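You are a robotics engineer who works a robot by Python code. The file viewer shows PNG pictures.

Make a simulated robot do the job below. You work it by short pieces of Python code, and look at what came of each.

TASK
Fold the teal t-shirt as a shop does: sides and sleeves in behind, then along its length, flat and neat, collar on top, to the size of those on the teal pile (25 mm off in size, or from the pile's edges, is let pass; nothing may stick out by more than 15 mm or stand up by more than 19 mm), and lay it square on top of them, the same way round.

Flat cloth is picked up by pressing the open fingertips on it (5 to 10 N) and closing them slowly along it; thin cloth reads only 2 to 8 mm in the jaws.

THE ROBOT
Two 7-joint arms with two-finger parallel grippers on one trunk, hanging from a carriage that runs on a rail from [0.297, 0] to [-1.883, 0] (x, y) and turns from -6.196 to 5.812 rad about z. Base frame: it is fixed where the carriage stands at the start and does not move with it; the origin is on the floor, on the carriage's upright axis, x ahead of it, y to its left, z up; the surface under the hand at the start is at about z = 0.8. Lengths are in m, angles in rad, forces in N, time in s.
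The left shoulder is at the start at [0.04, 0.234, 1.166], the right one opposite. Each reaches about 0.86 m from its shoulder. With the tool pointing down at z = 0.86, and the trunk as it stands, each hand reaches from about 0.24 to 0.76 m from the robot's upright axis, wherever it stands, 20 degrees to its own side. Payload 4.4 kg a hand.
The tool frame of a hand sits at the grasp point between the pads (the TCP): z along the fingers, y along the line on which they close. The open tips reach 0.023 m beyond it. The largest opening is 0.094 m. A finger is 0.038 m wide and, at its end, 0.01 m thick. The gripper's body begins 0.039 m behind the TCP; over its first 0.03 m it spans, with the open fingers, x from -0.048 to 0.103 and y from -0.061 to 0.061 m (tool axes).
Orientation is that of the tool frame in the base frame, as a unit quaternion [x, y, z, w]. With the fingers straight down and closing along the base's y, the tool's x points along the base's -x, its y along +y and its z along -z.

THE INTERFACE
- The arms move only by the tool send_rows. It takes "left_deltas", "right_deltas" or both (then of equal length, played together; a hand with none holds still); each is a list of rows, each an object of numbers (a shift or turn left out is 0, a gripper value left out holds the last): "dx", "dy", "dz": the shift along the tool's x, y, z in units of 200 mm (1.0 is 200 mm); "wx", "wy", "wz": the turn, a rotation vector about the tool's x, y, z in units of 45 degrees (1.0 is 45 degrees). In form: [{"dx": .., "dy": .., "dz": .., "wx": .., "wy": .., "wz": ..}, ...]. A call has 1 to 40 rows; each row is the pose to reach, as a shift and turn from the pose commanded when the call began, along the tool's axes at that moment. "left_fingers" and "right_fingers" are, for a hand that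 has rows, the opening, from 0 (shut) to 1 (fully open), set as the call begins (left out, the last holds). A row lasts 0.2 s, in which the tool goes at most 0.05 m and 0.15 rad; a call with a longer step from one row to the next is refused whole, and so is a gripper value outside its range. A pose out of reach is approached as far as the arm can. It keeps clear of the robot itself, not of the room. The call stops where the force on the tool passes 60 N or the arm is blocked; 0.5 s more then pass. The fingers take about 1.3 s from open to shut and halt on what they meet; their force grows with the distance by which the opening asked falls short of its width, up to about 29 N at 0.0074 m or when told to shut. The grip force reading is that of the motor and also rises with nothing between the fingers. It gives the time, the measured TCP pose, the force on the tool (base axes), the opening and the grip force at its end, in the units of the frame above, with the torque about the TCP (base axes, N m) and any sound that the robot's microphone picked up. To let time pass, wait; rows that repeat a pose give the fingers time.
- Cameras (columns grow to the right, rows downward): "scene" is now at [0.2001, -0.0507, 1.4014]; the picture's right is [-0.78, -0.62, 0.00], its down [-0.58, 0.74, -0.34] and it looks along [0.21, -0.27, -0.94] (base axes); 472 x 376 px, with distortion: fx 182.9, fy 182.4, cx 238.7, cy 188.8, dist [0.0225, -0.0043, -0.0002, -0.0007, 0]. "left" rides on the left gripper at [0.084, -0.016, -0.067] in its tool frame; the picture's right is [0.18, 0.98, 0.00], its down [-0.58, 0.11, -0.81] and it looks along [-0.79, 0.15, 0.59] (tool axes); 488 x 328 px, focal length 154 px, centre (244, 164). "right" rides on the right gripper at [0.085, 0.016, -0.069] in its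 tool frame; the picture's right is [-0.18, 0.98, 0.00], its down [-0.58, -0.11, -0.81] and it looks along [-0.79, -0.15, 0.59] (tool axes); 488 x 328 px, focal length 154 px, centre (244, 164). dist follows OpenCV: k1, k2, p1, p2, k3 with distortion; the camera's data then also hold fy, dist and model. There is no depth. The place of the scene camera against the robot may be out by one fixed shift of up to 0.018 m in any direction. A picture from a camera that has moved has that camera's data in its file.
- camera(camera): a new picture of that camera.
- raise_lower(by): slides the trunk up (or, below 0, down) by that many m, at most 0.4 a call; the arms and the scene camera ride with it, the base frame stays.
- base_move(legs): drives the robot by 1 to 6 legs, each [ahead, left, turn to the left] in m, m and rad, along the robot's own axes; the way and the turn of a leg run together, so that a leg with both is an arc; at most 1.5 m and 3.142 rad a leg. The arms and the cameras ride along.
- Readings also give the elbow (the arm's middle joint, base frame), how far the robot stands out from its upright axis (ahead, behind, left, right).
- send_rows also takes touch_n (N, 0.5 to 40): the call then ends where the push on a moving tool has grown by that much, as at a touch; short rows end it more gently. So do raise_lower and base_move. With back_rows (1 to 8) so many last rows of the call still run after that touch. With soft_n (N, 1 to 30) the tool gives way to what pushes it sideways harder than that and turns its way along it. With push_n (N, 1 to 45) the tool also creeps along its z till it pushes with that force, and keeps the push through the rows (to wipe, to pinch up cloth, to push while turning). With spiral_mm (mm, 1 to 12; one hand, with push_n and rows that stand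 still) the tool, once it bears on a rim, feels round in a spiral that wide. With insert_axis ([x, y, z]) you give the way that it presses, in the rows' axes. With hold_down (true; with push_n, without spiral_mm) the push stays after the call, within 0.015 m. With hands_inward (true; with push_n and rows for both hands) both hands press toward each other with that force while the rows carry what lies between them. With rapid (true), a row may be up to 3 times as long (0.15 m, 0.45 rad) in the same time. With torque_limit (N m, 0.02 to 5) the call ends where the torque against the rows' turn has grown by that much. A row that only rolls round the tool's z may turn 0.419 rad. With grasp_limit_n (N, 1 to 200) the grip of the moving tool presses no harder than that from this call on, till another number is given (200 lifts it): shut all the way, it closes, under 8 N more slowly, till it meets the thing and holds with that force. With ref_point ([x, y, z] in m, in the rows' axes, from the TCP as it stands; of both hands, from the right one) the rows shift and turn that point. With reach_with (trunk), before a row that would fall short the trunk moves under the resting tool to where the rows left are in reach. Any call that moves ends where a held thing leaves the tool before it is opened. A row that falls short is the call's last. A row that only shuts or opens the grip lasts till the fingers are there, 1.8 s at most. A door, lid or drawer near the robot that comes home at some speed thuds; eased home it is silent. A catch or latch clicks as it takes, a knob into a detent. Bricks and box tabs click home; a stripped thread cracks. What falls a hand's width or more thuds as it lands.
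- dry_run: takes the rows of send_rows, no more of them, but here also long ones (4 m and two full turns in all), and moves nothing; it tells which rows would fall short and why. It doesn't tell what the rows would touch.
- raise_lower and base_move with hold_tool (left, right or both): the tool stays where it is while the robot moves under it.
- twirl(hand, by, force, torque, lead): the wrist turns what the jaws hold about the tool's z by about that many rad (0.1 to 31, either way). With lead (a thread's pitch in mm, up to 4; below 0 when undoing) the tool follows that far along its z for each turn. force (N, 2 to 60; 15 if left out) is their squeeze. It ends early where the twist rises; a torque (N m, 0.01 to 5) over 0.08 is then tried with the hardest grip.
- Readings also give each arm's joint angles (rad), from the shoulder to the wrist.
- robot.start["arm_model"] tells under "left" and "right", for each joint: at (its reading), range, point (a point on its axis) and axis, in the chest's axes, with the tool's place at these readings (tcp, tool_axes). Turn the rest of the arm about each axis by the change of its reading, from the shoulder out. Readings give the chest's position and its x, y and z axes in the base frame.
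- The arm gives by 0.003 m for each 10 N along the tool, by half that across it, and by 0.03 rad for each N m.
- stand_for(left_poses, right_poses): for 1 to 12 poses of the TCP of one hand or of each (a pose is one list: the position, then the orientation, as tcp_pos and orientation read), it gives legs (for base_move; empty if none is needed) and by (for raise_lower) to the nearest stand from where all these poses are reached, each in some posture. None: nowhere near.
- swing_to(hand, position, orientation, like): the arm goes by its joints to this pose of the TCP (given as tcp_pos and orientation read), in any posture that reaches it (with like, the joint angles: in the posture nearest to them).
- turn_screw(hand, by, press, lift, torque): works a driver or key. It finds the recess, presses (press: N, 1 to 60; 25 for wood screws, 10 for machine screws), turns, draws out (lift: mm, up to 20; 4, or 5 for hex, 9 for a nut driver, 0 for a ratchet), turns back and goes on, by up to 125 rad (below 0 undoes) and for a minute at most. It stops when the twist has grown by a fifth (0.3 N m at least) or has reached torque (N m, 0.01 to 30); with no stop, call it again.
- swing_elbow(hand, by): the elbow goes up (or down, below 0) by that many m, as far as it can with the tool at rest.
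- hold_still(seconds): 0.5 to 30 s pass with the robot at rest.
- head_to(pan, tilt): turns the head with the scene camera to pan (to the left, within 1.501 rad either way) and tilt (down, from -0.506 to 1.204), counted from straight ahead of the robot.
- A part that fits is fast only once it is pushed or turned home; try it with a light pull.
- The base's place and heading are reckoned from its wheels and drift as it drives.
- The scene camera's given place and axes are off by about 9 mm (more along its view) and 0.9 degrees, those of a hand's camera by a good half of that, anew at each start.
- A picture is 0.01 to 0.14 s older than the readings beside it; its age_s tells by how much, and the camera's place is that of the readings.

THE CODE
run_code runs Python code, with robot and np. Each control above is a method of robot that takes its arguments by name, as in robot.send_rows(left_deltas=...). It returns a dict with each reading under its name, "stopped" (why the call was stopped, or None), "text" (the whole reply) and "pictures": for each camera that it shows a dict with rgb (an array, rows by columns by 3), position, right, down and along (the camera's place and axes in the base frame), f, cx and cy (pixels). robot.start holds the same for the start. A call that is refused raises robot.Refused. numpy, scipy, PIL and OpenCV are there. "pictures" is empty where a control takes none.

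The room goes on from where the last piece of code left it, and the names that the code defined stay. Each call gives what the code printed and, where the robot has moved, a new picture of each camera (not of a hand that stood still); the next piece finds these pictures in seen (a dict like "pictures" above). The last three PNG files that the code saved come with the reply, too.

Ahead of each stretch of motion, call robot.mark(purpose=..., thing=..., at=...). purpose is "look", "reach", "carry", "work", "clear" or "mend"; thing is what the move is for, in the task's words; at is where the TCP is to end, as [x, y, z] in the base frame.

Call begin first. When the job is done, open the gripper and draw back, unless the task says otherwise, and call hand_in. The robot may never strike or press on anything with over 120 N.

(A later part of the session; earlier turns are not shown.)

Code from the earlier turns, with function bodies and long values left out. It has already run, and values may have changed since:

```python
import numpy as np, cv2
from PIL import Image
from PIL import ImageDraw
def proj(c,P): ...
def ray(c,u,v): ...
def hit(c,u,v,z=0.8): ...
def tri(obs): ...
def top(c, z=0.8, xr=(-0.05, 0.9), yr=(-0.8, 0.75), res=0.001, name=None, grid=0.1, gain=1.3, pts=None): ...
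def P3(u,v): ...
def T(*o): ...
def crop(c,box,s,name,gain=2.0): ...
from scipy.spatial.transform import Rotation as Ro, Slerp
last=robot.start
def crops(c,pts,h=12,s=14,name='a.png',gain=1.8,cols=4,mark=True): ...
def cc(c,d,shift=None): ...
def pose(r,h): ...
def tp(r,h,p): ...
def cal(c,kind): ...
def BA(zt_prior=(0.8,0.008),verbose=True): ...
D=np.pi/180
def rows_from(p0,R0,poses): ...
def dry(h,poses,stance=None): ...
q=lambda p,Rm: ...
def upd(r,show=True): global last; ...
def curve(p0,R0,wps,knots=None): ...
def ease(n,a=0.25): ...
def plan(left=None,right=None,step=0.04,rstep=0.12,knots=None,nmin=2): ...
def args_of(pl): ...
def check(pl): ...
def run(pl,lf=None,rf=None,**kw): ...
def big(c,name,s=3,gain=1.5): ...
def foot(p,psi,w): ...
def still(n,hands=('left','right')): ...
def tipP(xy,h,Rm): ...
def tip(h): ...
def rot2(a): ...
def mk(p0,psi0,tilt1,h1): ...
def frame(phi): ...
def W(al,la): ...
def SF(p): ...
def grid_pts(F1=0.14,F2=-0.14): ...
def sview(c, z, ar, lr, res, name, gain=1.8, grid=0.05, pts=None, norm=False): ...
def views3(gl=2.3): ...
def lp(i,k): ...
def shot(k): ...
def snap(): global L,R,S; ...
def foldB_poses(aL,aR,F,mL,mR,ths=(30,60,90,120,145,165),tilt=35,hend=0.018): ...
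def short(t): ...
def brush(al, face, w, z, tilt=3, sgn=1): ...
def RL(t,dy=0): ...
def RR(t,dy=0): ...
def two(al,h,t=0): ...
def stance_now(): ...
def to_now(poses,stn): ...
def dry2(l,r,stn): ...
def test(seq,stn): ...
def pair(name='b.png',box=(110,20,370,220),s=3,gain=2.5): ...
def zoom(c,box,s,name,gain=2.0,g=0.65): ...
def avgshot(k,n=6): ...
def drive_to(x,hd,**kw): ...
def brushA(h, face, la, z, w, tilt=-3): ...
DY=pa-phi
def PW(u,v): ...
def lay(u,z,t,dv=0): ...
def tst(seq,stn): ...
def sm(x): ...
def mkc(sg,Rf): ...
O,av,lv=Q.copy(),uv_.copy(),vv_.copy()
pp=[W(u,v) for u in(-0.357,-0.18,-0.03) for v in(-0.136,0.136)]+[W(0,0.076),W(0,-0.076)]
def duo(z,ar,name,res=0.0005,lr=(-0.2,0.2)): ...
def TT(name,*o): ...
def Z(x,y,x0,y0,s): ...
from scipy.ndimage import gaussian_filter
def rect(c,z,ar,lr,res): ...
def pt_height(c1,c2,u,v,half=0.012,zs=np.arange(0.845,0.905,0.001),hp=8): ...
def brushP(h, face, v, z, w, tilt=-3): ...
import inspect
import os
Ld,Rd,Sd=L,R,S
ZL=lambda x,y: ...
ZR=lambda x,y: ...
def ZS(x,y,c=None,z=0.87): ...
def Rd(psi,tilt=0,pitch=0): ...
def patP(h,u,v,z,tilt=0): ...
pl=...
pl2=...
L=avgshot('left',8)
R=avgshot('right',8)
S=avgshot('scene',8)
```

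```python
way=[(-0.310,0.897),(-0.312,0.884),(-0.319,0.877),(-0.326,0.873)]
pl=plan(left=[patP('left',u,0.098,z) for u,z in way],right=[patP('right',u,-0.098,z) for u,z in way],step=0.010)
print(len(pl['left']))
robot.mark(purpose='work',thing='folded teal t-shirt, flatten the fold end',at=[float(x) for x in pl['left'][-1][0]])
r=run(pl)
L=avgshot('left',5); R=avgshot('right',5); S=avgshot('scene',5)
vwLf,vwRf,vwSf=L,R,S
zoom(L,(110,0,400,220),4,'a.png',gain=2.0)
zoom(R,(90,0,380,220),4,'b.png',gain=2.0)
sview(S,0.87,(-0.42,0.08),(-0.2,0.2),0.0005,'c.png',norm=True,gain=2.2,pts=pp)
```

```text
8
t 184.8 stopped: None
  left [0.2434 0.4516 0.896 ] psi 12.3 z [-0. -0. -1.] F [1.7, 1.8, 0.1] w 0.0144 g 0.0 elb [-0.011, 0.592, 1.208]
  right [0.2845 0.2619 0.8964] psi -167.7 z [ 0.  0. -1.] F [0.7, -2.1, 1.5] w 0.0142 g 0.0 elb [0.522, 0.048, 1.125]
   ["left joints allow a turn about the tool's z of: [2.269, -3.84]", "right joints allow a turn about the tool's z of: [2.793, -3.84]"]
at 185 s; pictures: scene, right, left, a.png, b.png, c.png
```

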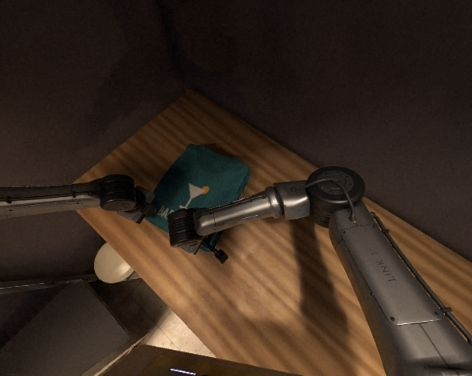

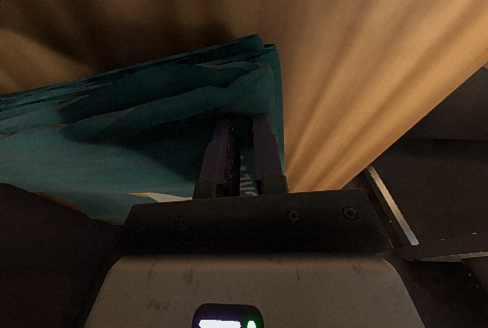

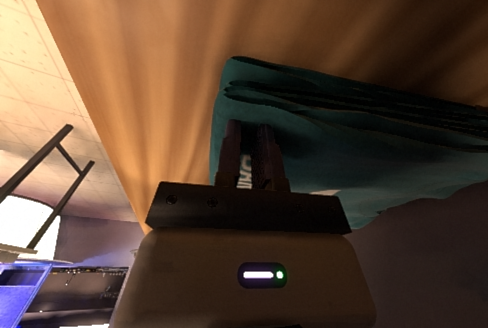

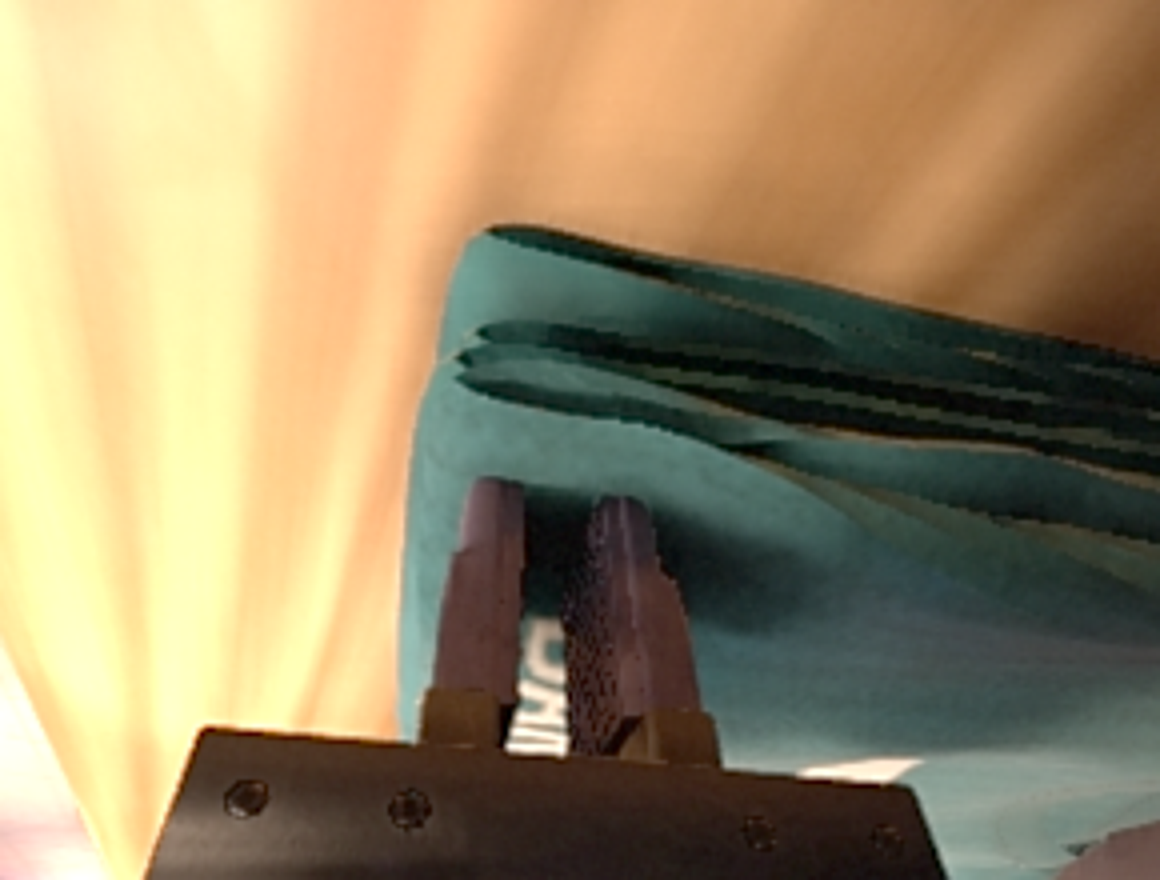

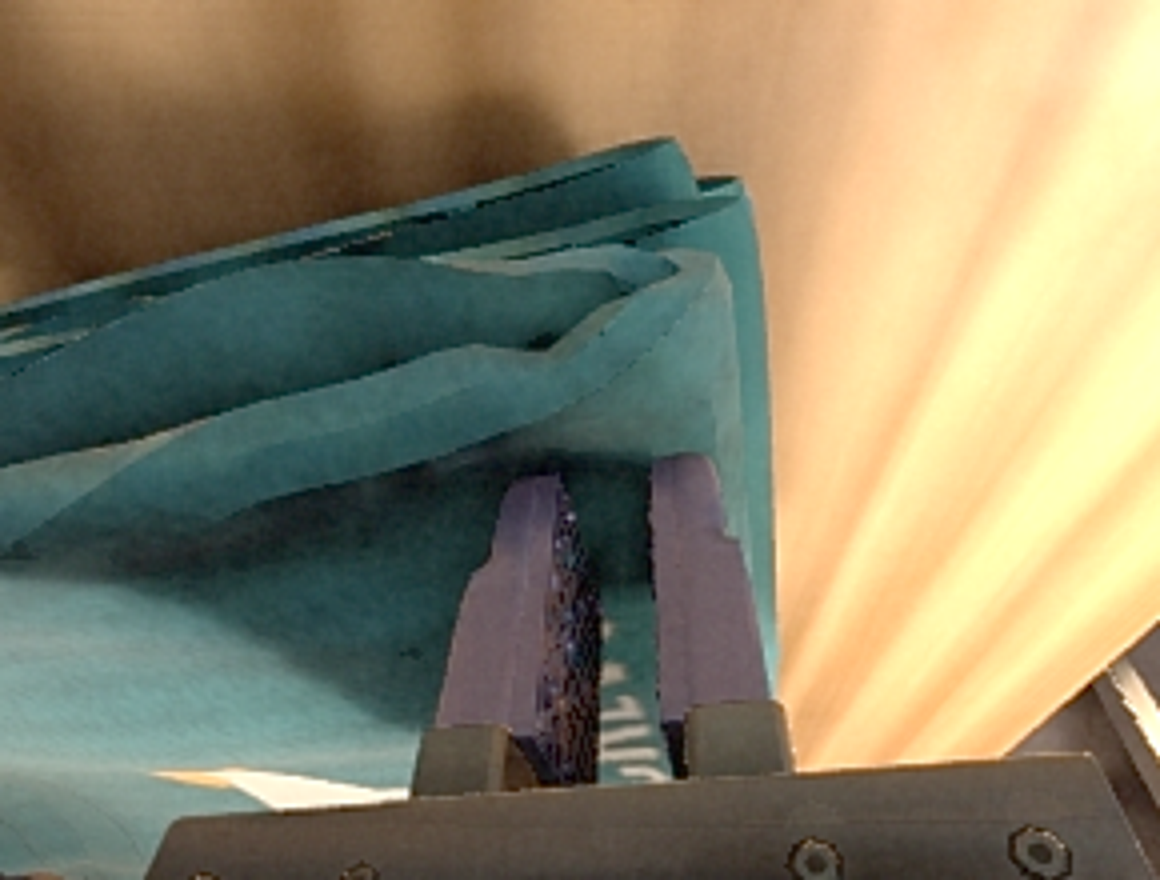

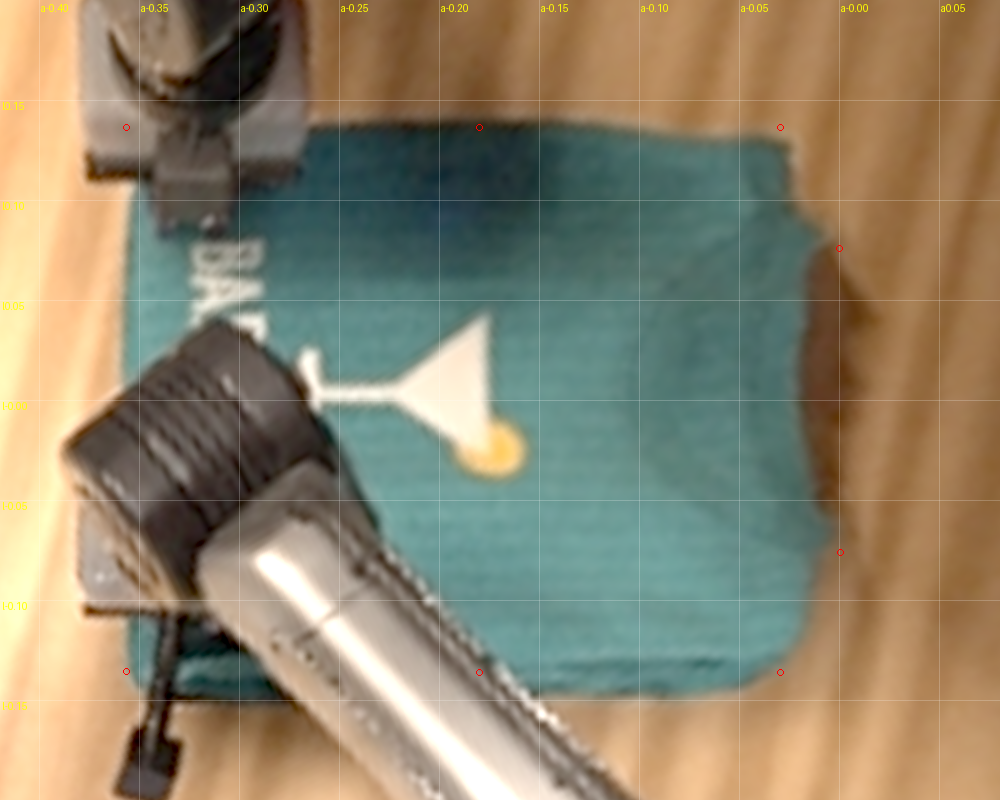

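```python
pl=plan(left=[patP('left',-0.327,0.098,0.868)],right=[patP('right',-0.331,-0.098,0.869)],step=0.004)
for h in pl: pl[h]=pl[h]+[pl[h][-1]]*6
print(len(pl['left']))
robot.mark(purpose='work',thing='folded teal t-shirt, press the fold flat',at=[float(x) for x in pl['left'][-1][0]])
r=run(pl,push_n=9)
print(tip('left'),tip('right'))
L=avgshot('left',5); R=avgshot('right',5); S=avgshot('scene',5)
zoom(L,(110,0,400,220),4,'a.png',gain=2.0)
zoom(R,(90,0,380,220),4,'b.png',gain=2.0)
```

```text
8
t 186.9 stopped: None
  left [0.2432 0.4528 0.8913] psi 12.3 z [ 0.  0. -1.] F [2.7, -0.9, 8.8] w 0.0144 g 0.0 elb [-0.011, 0.592, 1.206]
  right [0.281  0.2611 0.8918] psi -167.7 z [-0.01  0.01 -1.  ] F [3.5, 0.6, 9.5] w 0.0144 g 0.5 elb [0.52, 0.046, 1.121]
   ["left joints allow a turn about the tool's z of: [2.443, -3.84]", "right joints allow a turn about the tool's z of: [2.793, -3.84]"]
[0.24326468 0.45280699 0.86830009] [0.28075616 0.26123722 0.8688017 ]
at 187 s; pictures: scene, right, left, a.png, b.png
```

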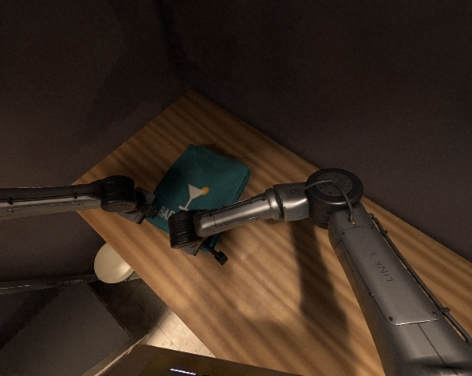

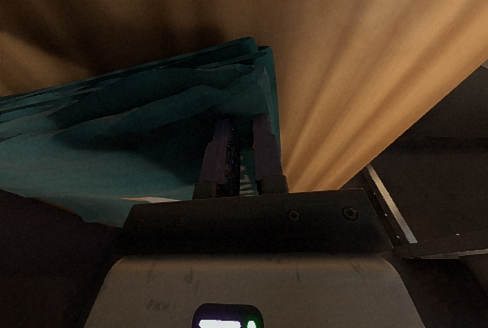

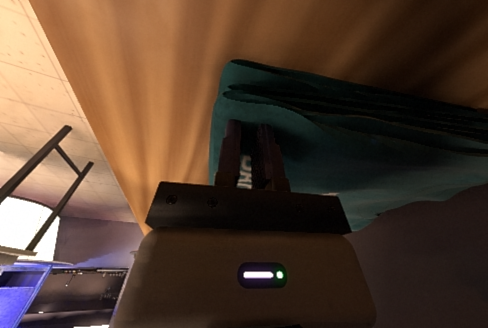

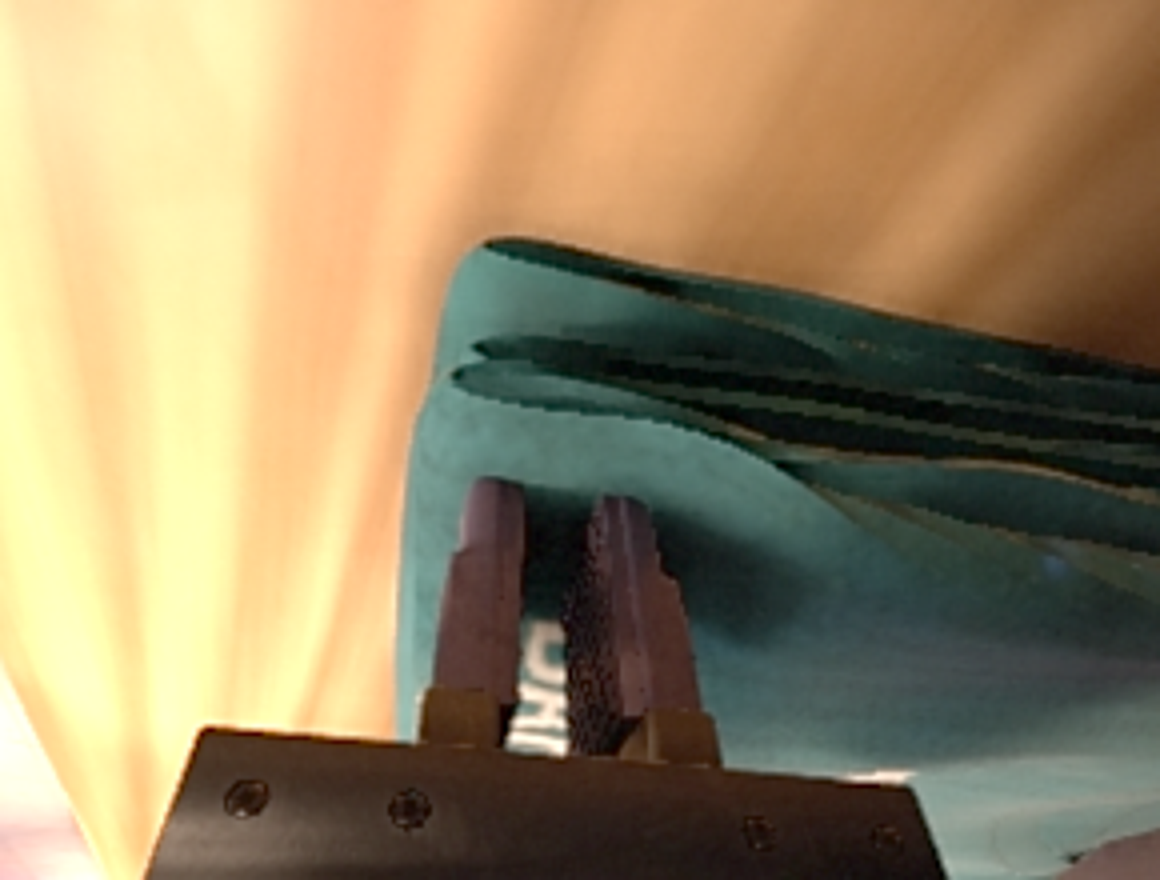

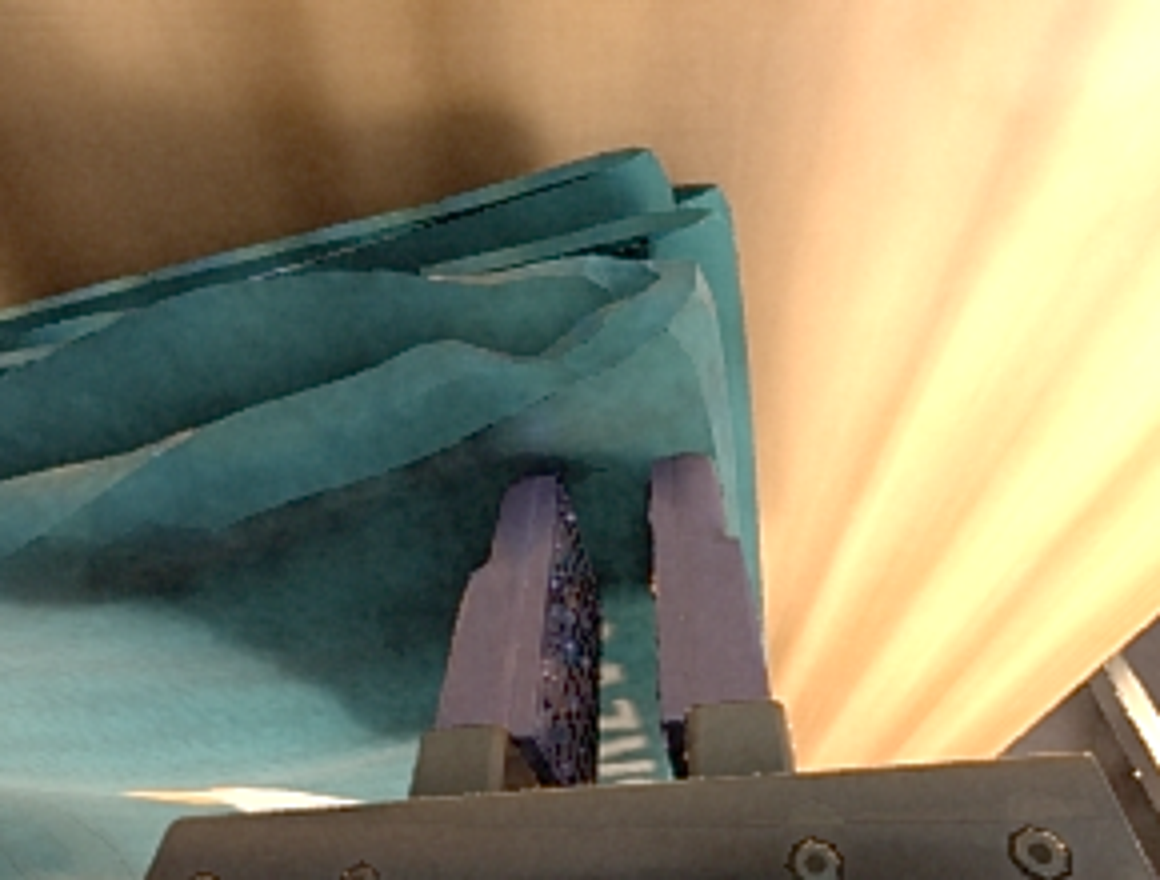

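```python
pl=plan(left=[patP('left',-0.326,0.099,0.895),patP('left',-0.322,0.104,0.925)],right=[patP('right',-0.330,-0.098,0.895),patP('right',-0.326,-0.104,0.925)],step=0.018)
print(len(pl['left']))
robot.mark(purpose='clear',thing='folded teal t-shirt',at=[float(x) for x in pl['left'][-1][0]])
r=run(pl)
L=avgshot('left',10); R=avgshot('right',10); S=avgshot('scene',8)
vwLg,vwRg,vwSg=L,R,S
zoom(L,(170,0,488,220),4,'a.png',gain=2.0)
zoom(R,(0,0,320,220),4,'b.png',gain=2.0)
duo(0.878,(-0.40,-0.14),'c.png')
```

```text
5
t 188.2 stopped: None
  left [0.2427 0.4582 0.9447] psi 12.3 z [ 0.  0. -1.] F [-0.4, 0.4, -2.2] w 0.0144 g 0.0 elb [-0.031, 0.592, 1.227]
  right [0.2841 0.2531 0.945 ] psi -167.8 z [ 0.01 -0.   -1.  ] F [0.1, 0.0, -1.4] w 0.0144 g 0.0 elb [0.533, 0.047, 1.149]
   ["left joints allow a turn about the tool's z of: [2.269, -3.84]", "right joints allow a turn about the tool's z of: [2.443, -3.84]"]
at 188 s; pictures: scene, right, left, a.png, b.png, c.png
```

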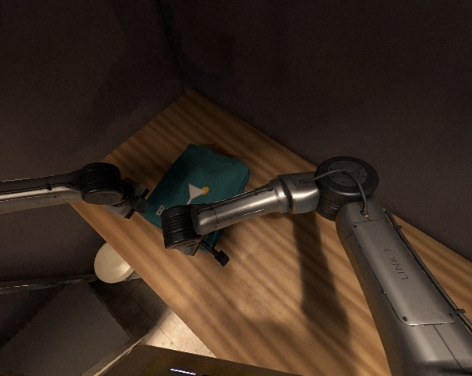

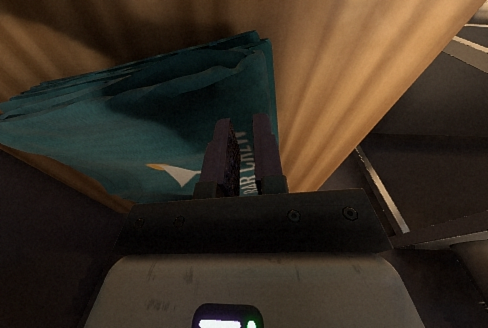

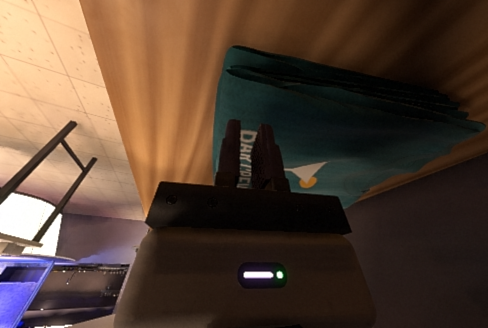

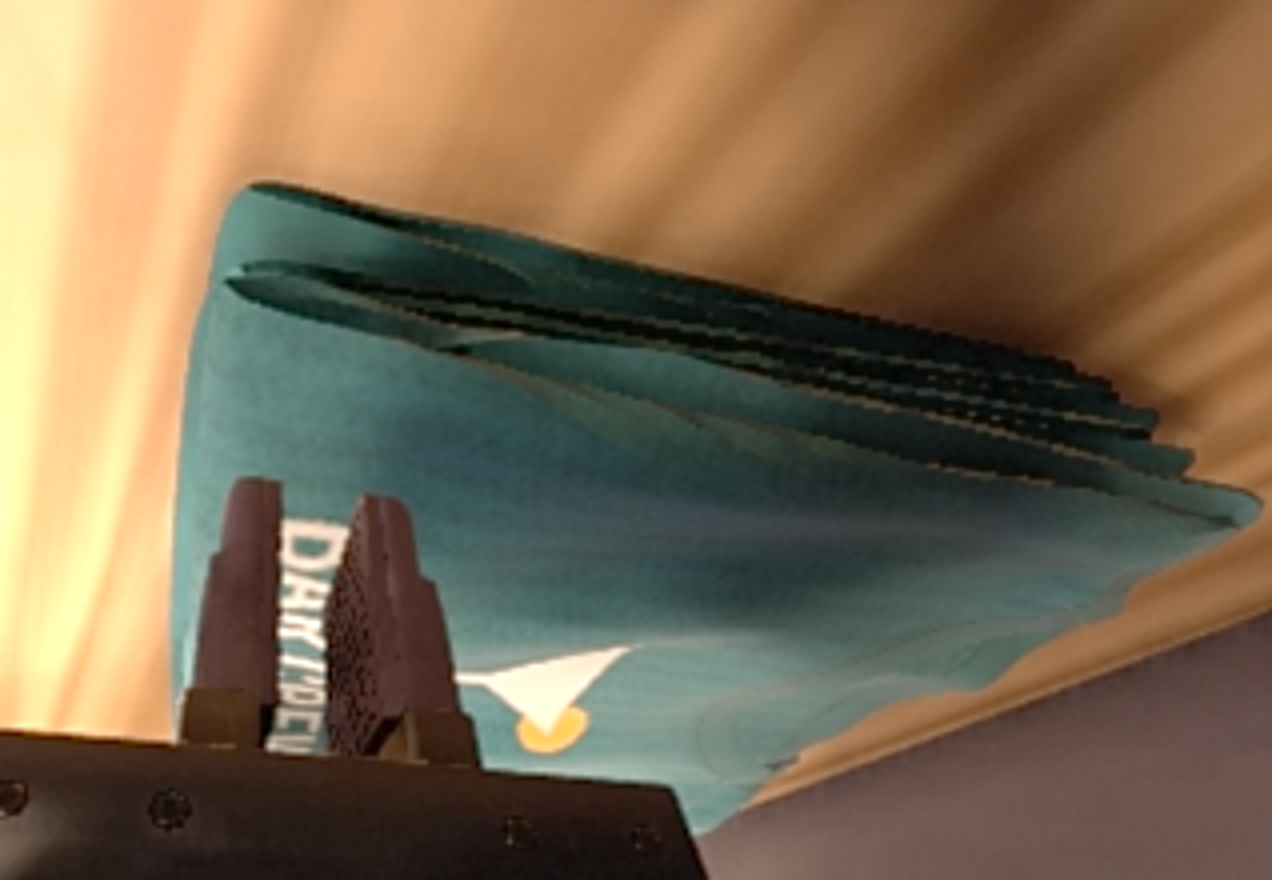

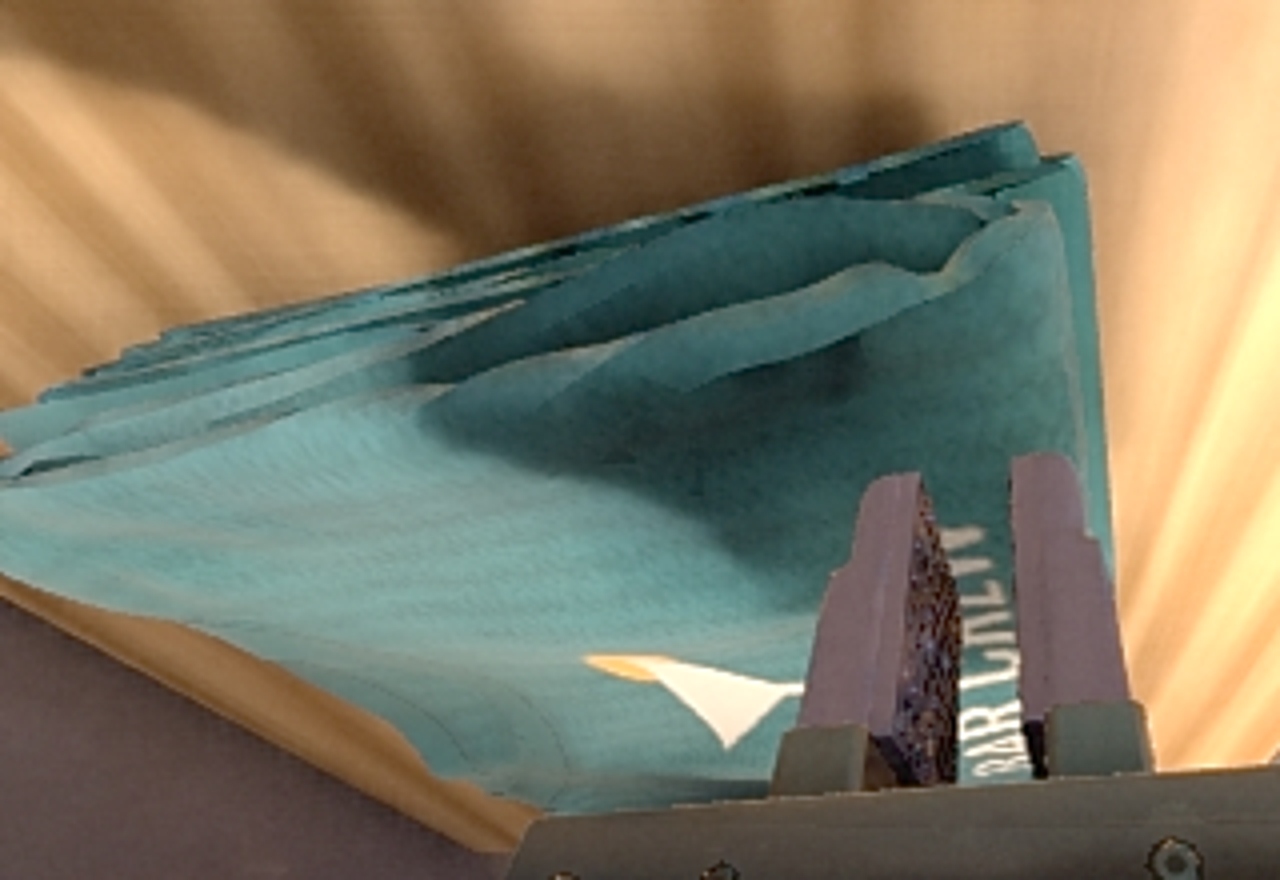

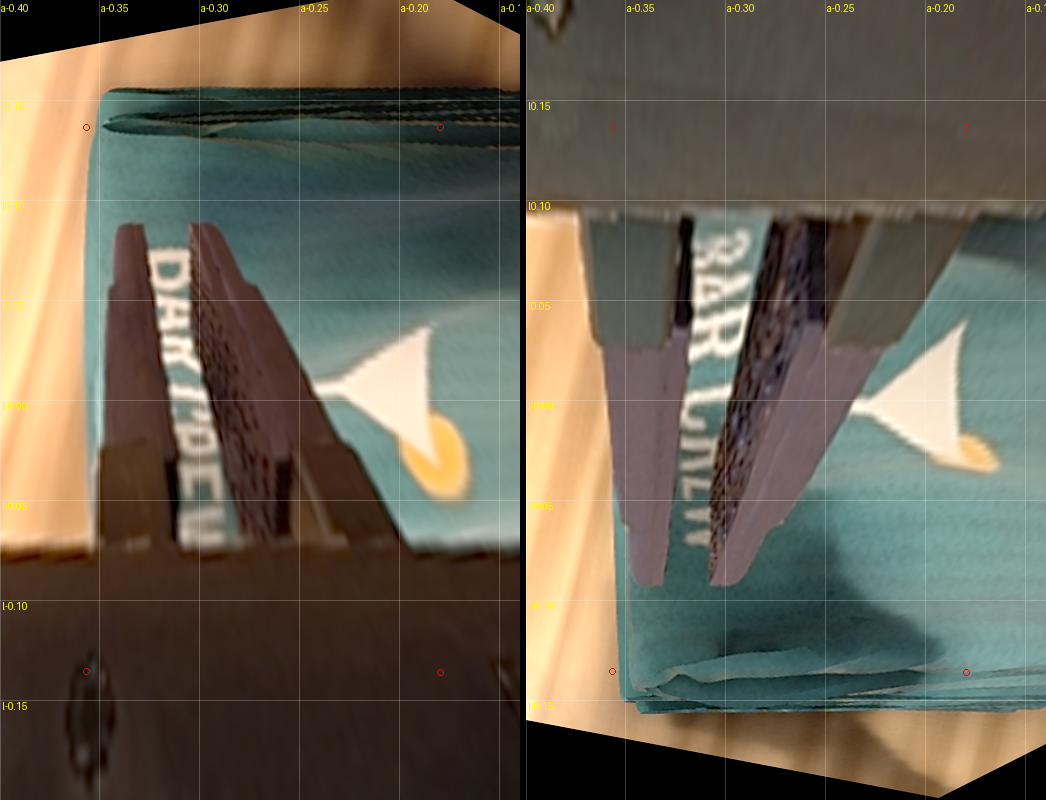

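```python
pl=plan(left=[patP('left',-0.25,0.165,0.945)],right=[patP('right',-0.25,-0.165,0.945)],step=0.025)
check(pl)
robot.mark(purpose='clear',thing='folded teal t-shirt',at=[float(x) for x in pl['left'][-1][0]])
r=run(pl,lf=0.094,rf=0.094)
L=avgshot('left',12); R=avgshot('right',12); S=avgshot('scene',10)
vwLh,vwRh,vwSh=L,R,S
zoom(L,(110,40,430,220),4,'a.png',gain=2.0)
zoom(R,(60,40,380,220),4,'b.png',gain=2.0)
sview(S,0.87,(-0.42,0.08),(-0.2,0.2),0.0005,'c.png',norm=True,gain=2.2,pts=pp)
```

```text
6 rows: every row is in reach
t 190.0 stopped: None
  left [0.3022 0.5347 0.9678] psi 12.3 z [-0. -0. -1.] F [-0.9, 0.8, -0.4] w 0.0941 g 0.1 elb [-0.0, 0.596, 1.237]
  right [0.3737 0.2119 0.9675] psi -167.7 z [ 0. -0. -1.] F [-0.8, -1.1, -0.2] w 0.0941 g 0.0 elb [0.591, -0.027, 1.178]
   ["left joints allow a turn about the tool's z of: [1.92, -4.014]", "right joints allow a turn about the tool's z of: [2.618, -3.665]"]
at 190 s; pictures: scene, right, left, a.png, b.png, c.png
```

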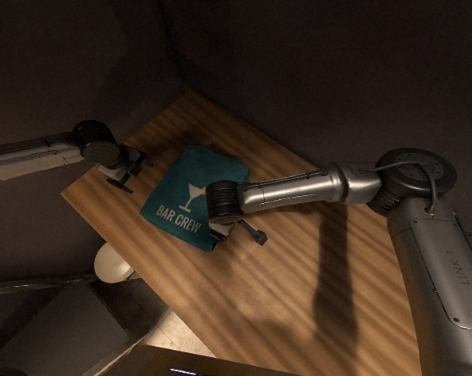

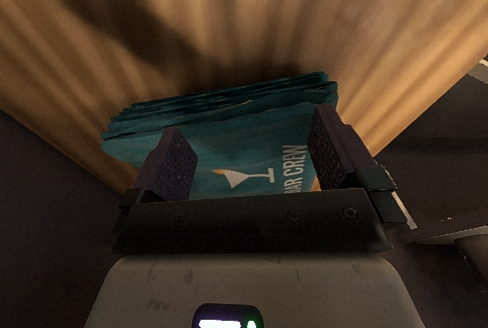

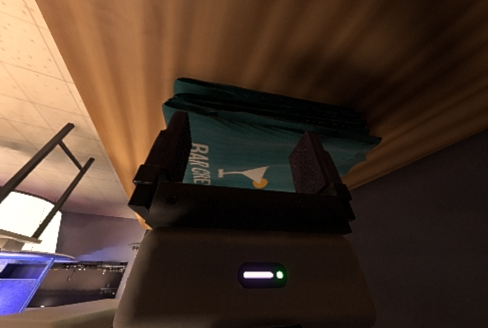

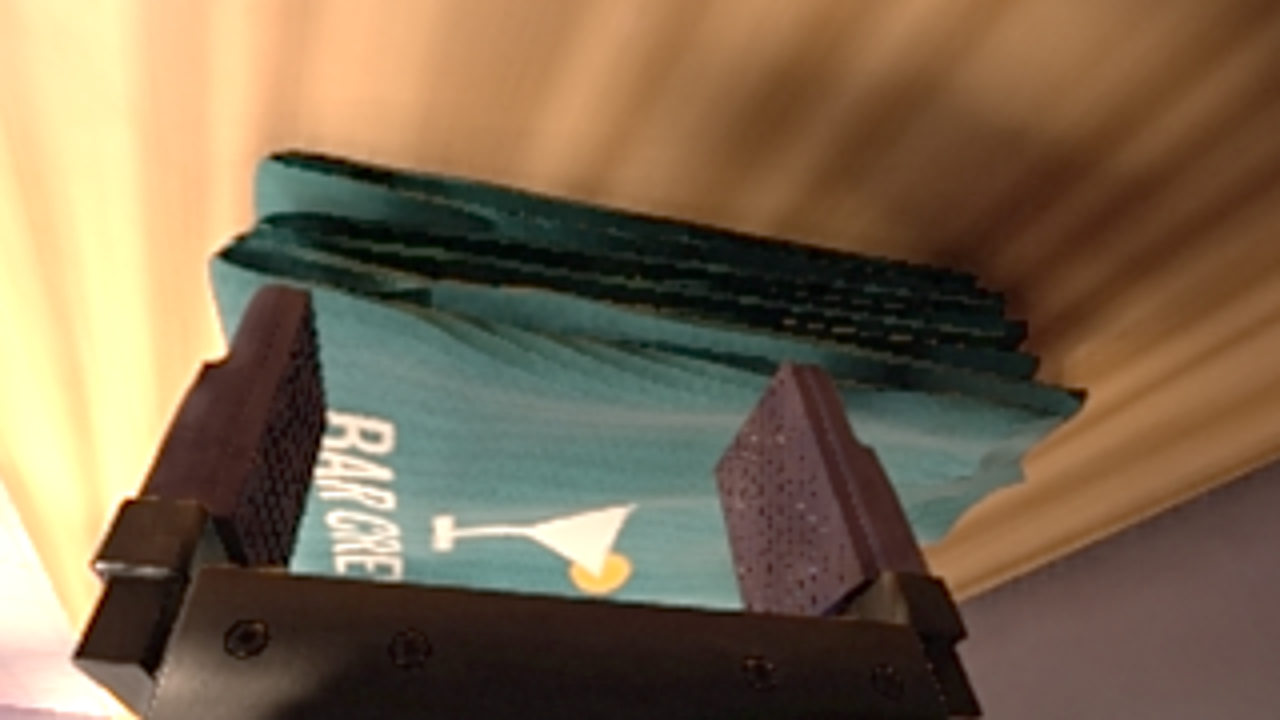

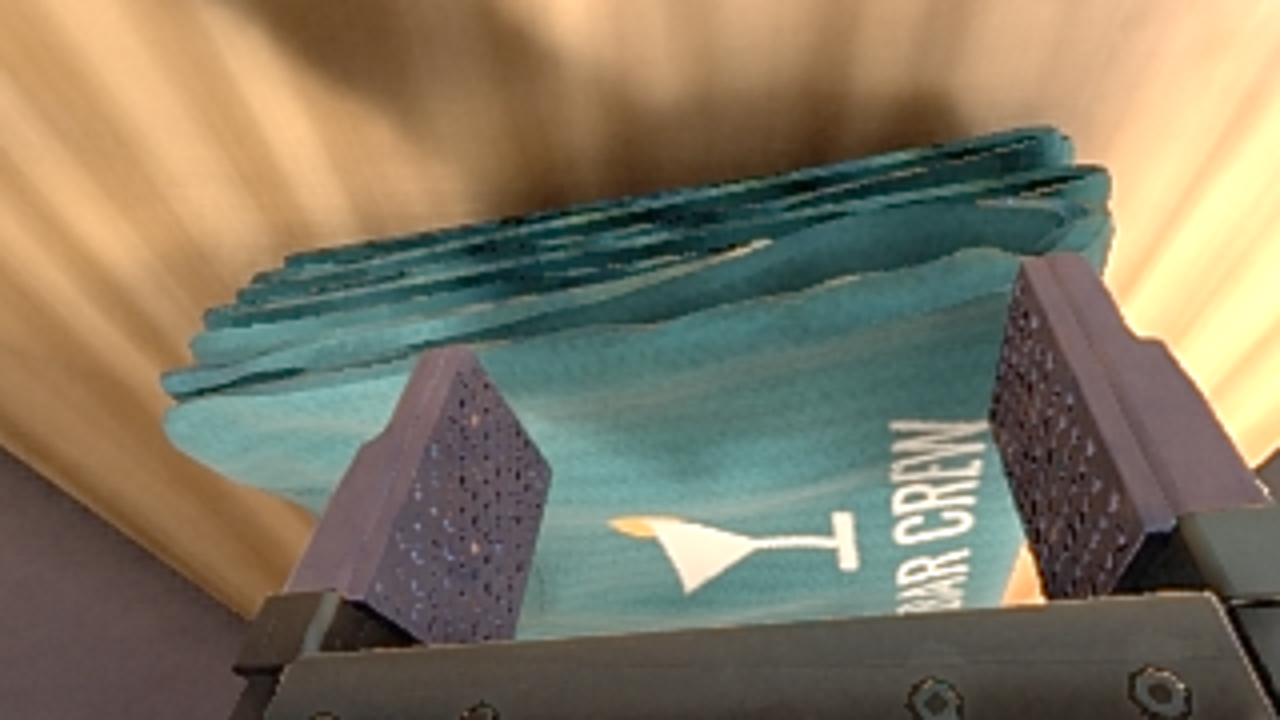

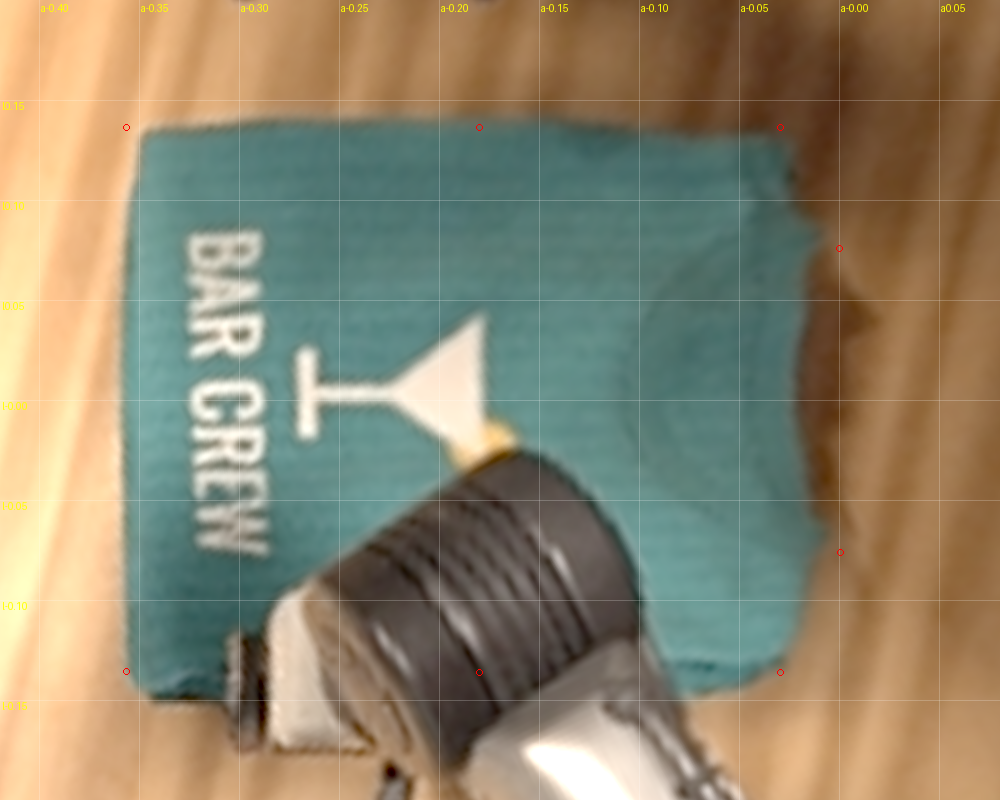

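```python
from scipy.ndimage import uniform_filter
def mask_teal(c):
    rgb=np.asarray(c['rgb'],np.float32); 
    return ((rgb[...,1]>rgb[...,0]*1.08)|(rgb.min(2)>110)&(rgb[...,2]>0.75*rgb[...,0])).astype(np.float32)
def rectm(c,z,ar,lr,res):
    As=np.arange(ar[0],ar[1],res); Ls=np.arange(lr[1],lr[0],-res); Lg,Ag=np.meshgrid(Ls,As,indexing='ij')
    XY=O+Ag[...,None]*av+Lg[...,None]*lv
    uv=proj(c,np.concatenate([XY,np.full_like(Ag,z)[...,None]],-1)).astype(np.float32)
    g=np.log(np.asarray(c['rgb'],np.float32)[...,1]+4)
    return cv2.remap(g,uv[...,0],uv[...,1],cv2.INTER_CUBIC),cv2.remap(mask_teal(c),uv[...,0],uv[...,1],cv2.INTER_LINEAR)
def hmap(c1,c2,ar,lr,zs=np.arange(0.85,0.91,0.001),res=0.0005,s1=1.5,s2=5,win=16):
    sc=[]
    for z in zs:
        a,ma=rectm(c1,z,ar,lr,res); b,mb=rectm(c2,z,ar,lr,res)
        a=gaussian_filter(a,s1)-gaussian_filter(a,s2); b=gaussian_filter(b,s1)-gaussian_filter(b,s2)
        a=a/np.sqrt(gaussian_filter(a*a,6)+1e-6); b=b/np.sqrt(gaussian_filter(b*b,6)+1e-6)
        m=ma*mb
        sc.append(gaussian_filter(a*b*m,win))
    sc=np.array(sc); return zs[sc.argmax(0)],sc.max(0)
def table(Hm,Q,ar,lr,res=0.0005,du=0.02,dv=0.015,thr=0.3):
    us=np.arange(ar[0]+0.01,ar[1]-0.005,du); print('       '+' '.join('%5.2f'%u for u in us))
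    for v in np.arange(lr[1]-0.01,lr[0],-dv):
        print('%6.3f '%v+' '.join(('%5d'%round(Hm[int((lr[1]-v)/res),int((u-ar[0])/res)]*1000) if Q[int((lr[1]-v)/res),int((u-ar[0])/res)]>thr else '    .') for u in us))
ar=(-0.36,-0.02); lr=(-0.155,0.0)
Hm,Qm=hmap(vwRg,vwRh,ar,lr); table(Hm,Qm,ar,lr,thr=0.25,dv=0.01)
lr=(0.0,0.15)
Hm2,Qm2=hmap(vwLg,vwLh,ar,lr); table(Hm2,Qm2,ar,lr,thr=0.25,dv=0.01)
ims=[]
for c in (vwRg,vwRh):
    sview(c,0.88,(-0.37,-0.05),(-0.17,-0.06),0.0003,'t.png',norm=True,gain=2.4,grid=0.02); ims.append(Image.open('t.png').copy())
os.remove('t.png'); o=Image.new('RGB',(ims[0].width,ims[0].height*2+6)); o.paste(ims[0],(0,0)); o.paste(ims[1],(0,ims[0].height+6)); o.save('a.png')
for c in (vwRg,vwRh): print(SF(c['position']),c['position'][2])
```

```text
-0.35 -0.33 -0.31 -0.29 -0.27 -0.25 -0.23 -0.21 -0.19 -0.17 -0.15 -0.13 -0.11 -0.09 -0.07 -0.05 -0.03
-0.010     .     .     .     .     .     .   875   873     .   875   874   873     .     .     .     .     .
-0.020     .     .     .     .     .     .   875   876     .     .   875   873     .     .     .     .     .
-0.030     .     .     .     .     .     .     .   878     .     .   876     .     .     .     .     .     .
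-0.040     .     .     .     .     .     .     .   878     .   870   881     .     .     .     .     .     .
-0.050     .     .     .     .     .   883   886   886   885   871   881     .     .     .     .     .     .
-0.060     .     .     .     .   882   884   886   886   884   883     .     .     .     .     .     .     .
-0.070     .     .     .     .   880   882   884   884   882   879     .     .     .     .     .     .     .
-0.080     .     .     .     .   880   881   881   880   879   878     .     .     .     .     .   878     .
-0.090     .     .     .   879   880   882   881   880   879   878     .     .     .     .     .   879     .
-0.100     .     .   879   879   881   882   881   880   880   878     .     .     .     .   879   880     .
-0.110     .     .   879   880   881   882   909     .     .     .     .     .     .     .   880   881     .
-0.120     .     .     .   881   882     .     .   904   890     .     .     .     .   885   881     .     .
-0.130     .     .   873   876   875   876   881   891   890   871   870   869   878     .   871     .     .
-0.140     .     .   875   876   876   877   881   869   870   871   870   877   878   854     .     .     .
-0.150     .   867   866   877   865   872   881   869   869   870     .     .     .     .     .     .     .
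       -0.35 -0.33 -0.31 -0.29 -0.27 -0.25 -0.23 -0.21 -0.19 -0.17 -0.15 -0.13 -0.11 -0.09 -0.07 -0.05 -0.03
 0.140     .     .     .     .     .   864   864     .     .     .     .     .     .     .     .     .     .
 0.130     .     .   860   909   910   882   883   881   879   881     .     .   878     .   867   872     .
 0.120     .     .     .   886   885   883   883   892   891     .     .     .   879   885   869   871     .
 0.110     .     .     .   884   887   885   890   891   890     .     .     .     .   885   883   872     .
 0.100     .     .     .   883   886   885   884     .   883     .     .     .     .     .     .     .     .
 0.090     .     .     .   883   885   884   882   879   879   877     .     .     .     .   876   875     .
 0.080     .     .     .     .   884   882   880   879   878   877     .     .     .     .   875   874     .
 0.070     .     .     .     .   883   882   880   879   879   878     .     .     .     .     .   874     .
 0.060     .     .     .     .     .   882   882   882   882   880     .     .     .     .     .     .     .
 0.050     .     .     .     .     .   883   883   883   882   880     .     .     .     .     .     .     .
 0.040     .     .     .     .     .   884   884   874   875   875   875     .     .     .     .     .     .
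 0.030     .     .     .     .     .     .   874   873     .   874   874     .     .     .     .     .     .
 0.020     .     .     .     .     .     .   874     .     .   874   874     .     .     .     .     .     .
 0.010     .     .     .     .     .     .     .     .     .   874   873     .     .     .     .     .     .
[-0.343672   -0.18579078] 1.0099831323608437
[-0.26445402 -0.24539708] 1.0324744159877242
at 190 s; pictures: a.png
```

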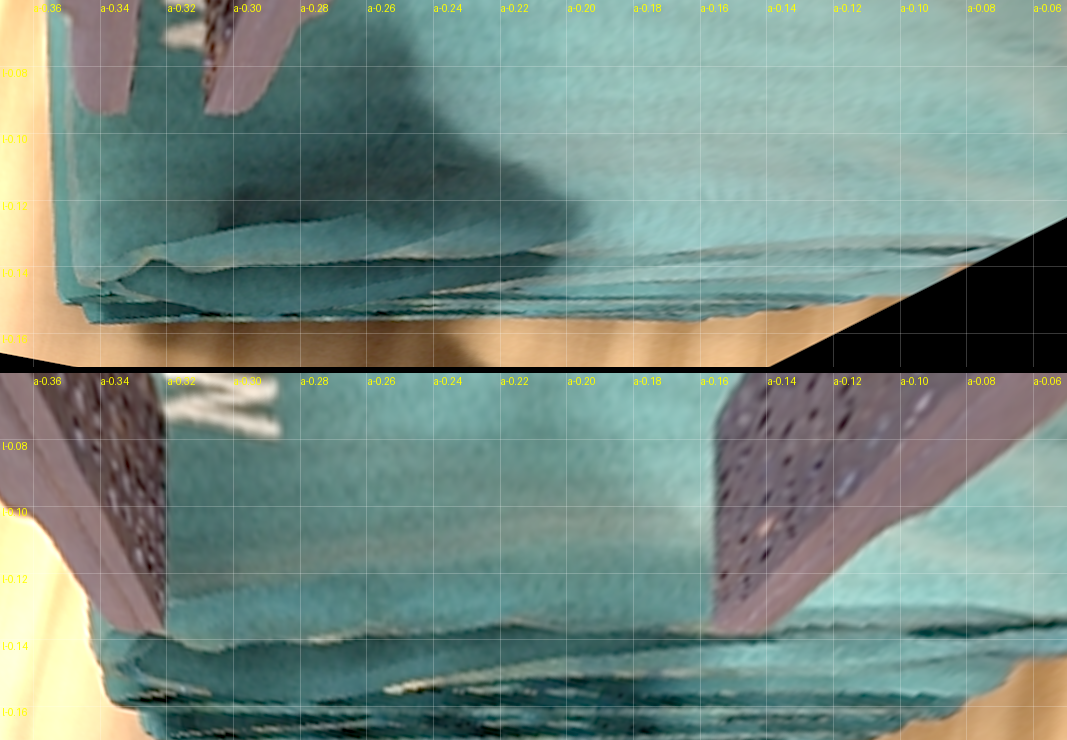

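```python
def stack(cs,z,ar,lr,name,res=0.0003,gain=2.4,hp=False):
    ims=[]
    for c in cs:
        if hp:
            a,_=rectm(c,z,ar,lr,res); a=gaussian_filter(a,1.5)-gaussian_filter(a,25); I=Image.fromarray(np.clip(128+a*900,0,255).astype(np.uint8)).convert('RGB')
            Dr=ImageDraw.Draw(I,'RGBA')
            for a_ in np.arange(np.ceil(ar[0]/0.02)*0.02,ar[1],0.02):
                q=(a_-ar[0])/res; Dr.line([(q,0),(q,I.height)],fill=(255,255,0,70)); Dr.text((q+1,2),f'{a_:.2f}',fill=(255,255,0,255))
            for l in np.arange(np.ceil(lr[0]/0.02)*0.02,lr[1],0.02):
                q=(lr[1]-l)/res; Dr.line([(0,q),(I.width,q)],fill=(255,255,0,70)); Dr.text((2,q),f'{l:.2f}',fill=(255,255,0,255))
            ims.append(I)
        else:
            sview(c,z,ar,lr,res,'t.png',norm=True,gain=gain,grid=0.02); ims.append(Image.open('t.png').copy()); os.remove('t.png')
    o=Image.new('RGB',(ims[0].width,(ims[0].height+6)*len(ims)))
    for i,I in enumerate(ims): o.paste(I,(0,i*(I.height+6)))
    o.save(name)
stack((vwLg,vwLh),0.885,(-0.37,-0.05),(0.04,0.16),'a.png',gain=3.0)
stack((vwLg,vwLh),0.885,(-0.37,-0.05),(0.04,0.16),'b.png',hp=True)
stack((vwRg,vwRh),0.885,(-0.37,-0.05),(-0.16,-0.04),'c.png',hp=True)
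for c in (vwLg,vwLh): print(SF(c['position']),c['position'][2])
```

```text
[-0.34451458  0.19737112] 1.0191822989314132
[-0.26963988  0.25936332] 1.04206467137601
at 190 s; pictures: a.png, b.png, c.png
```

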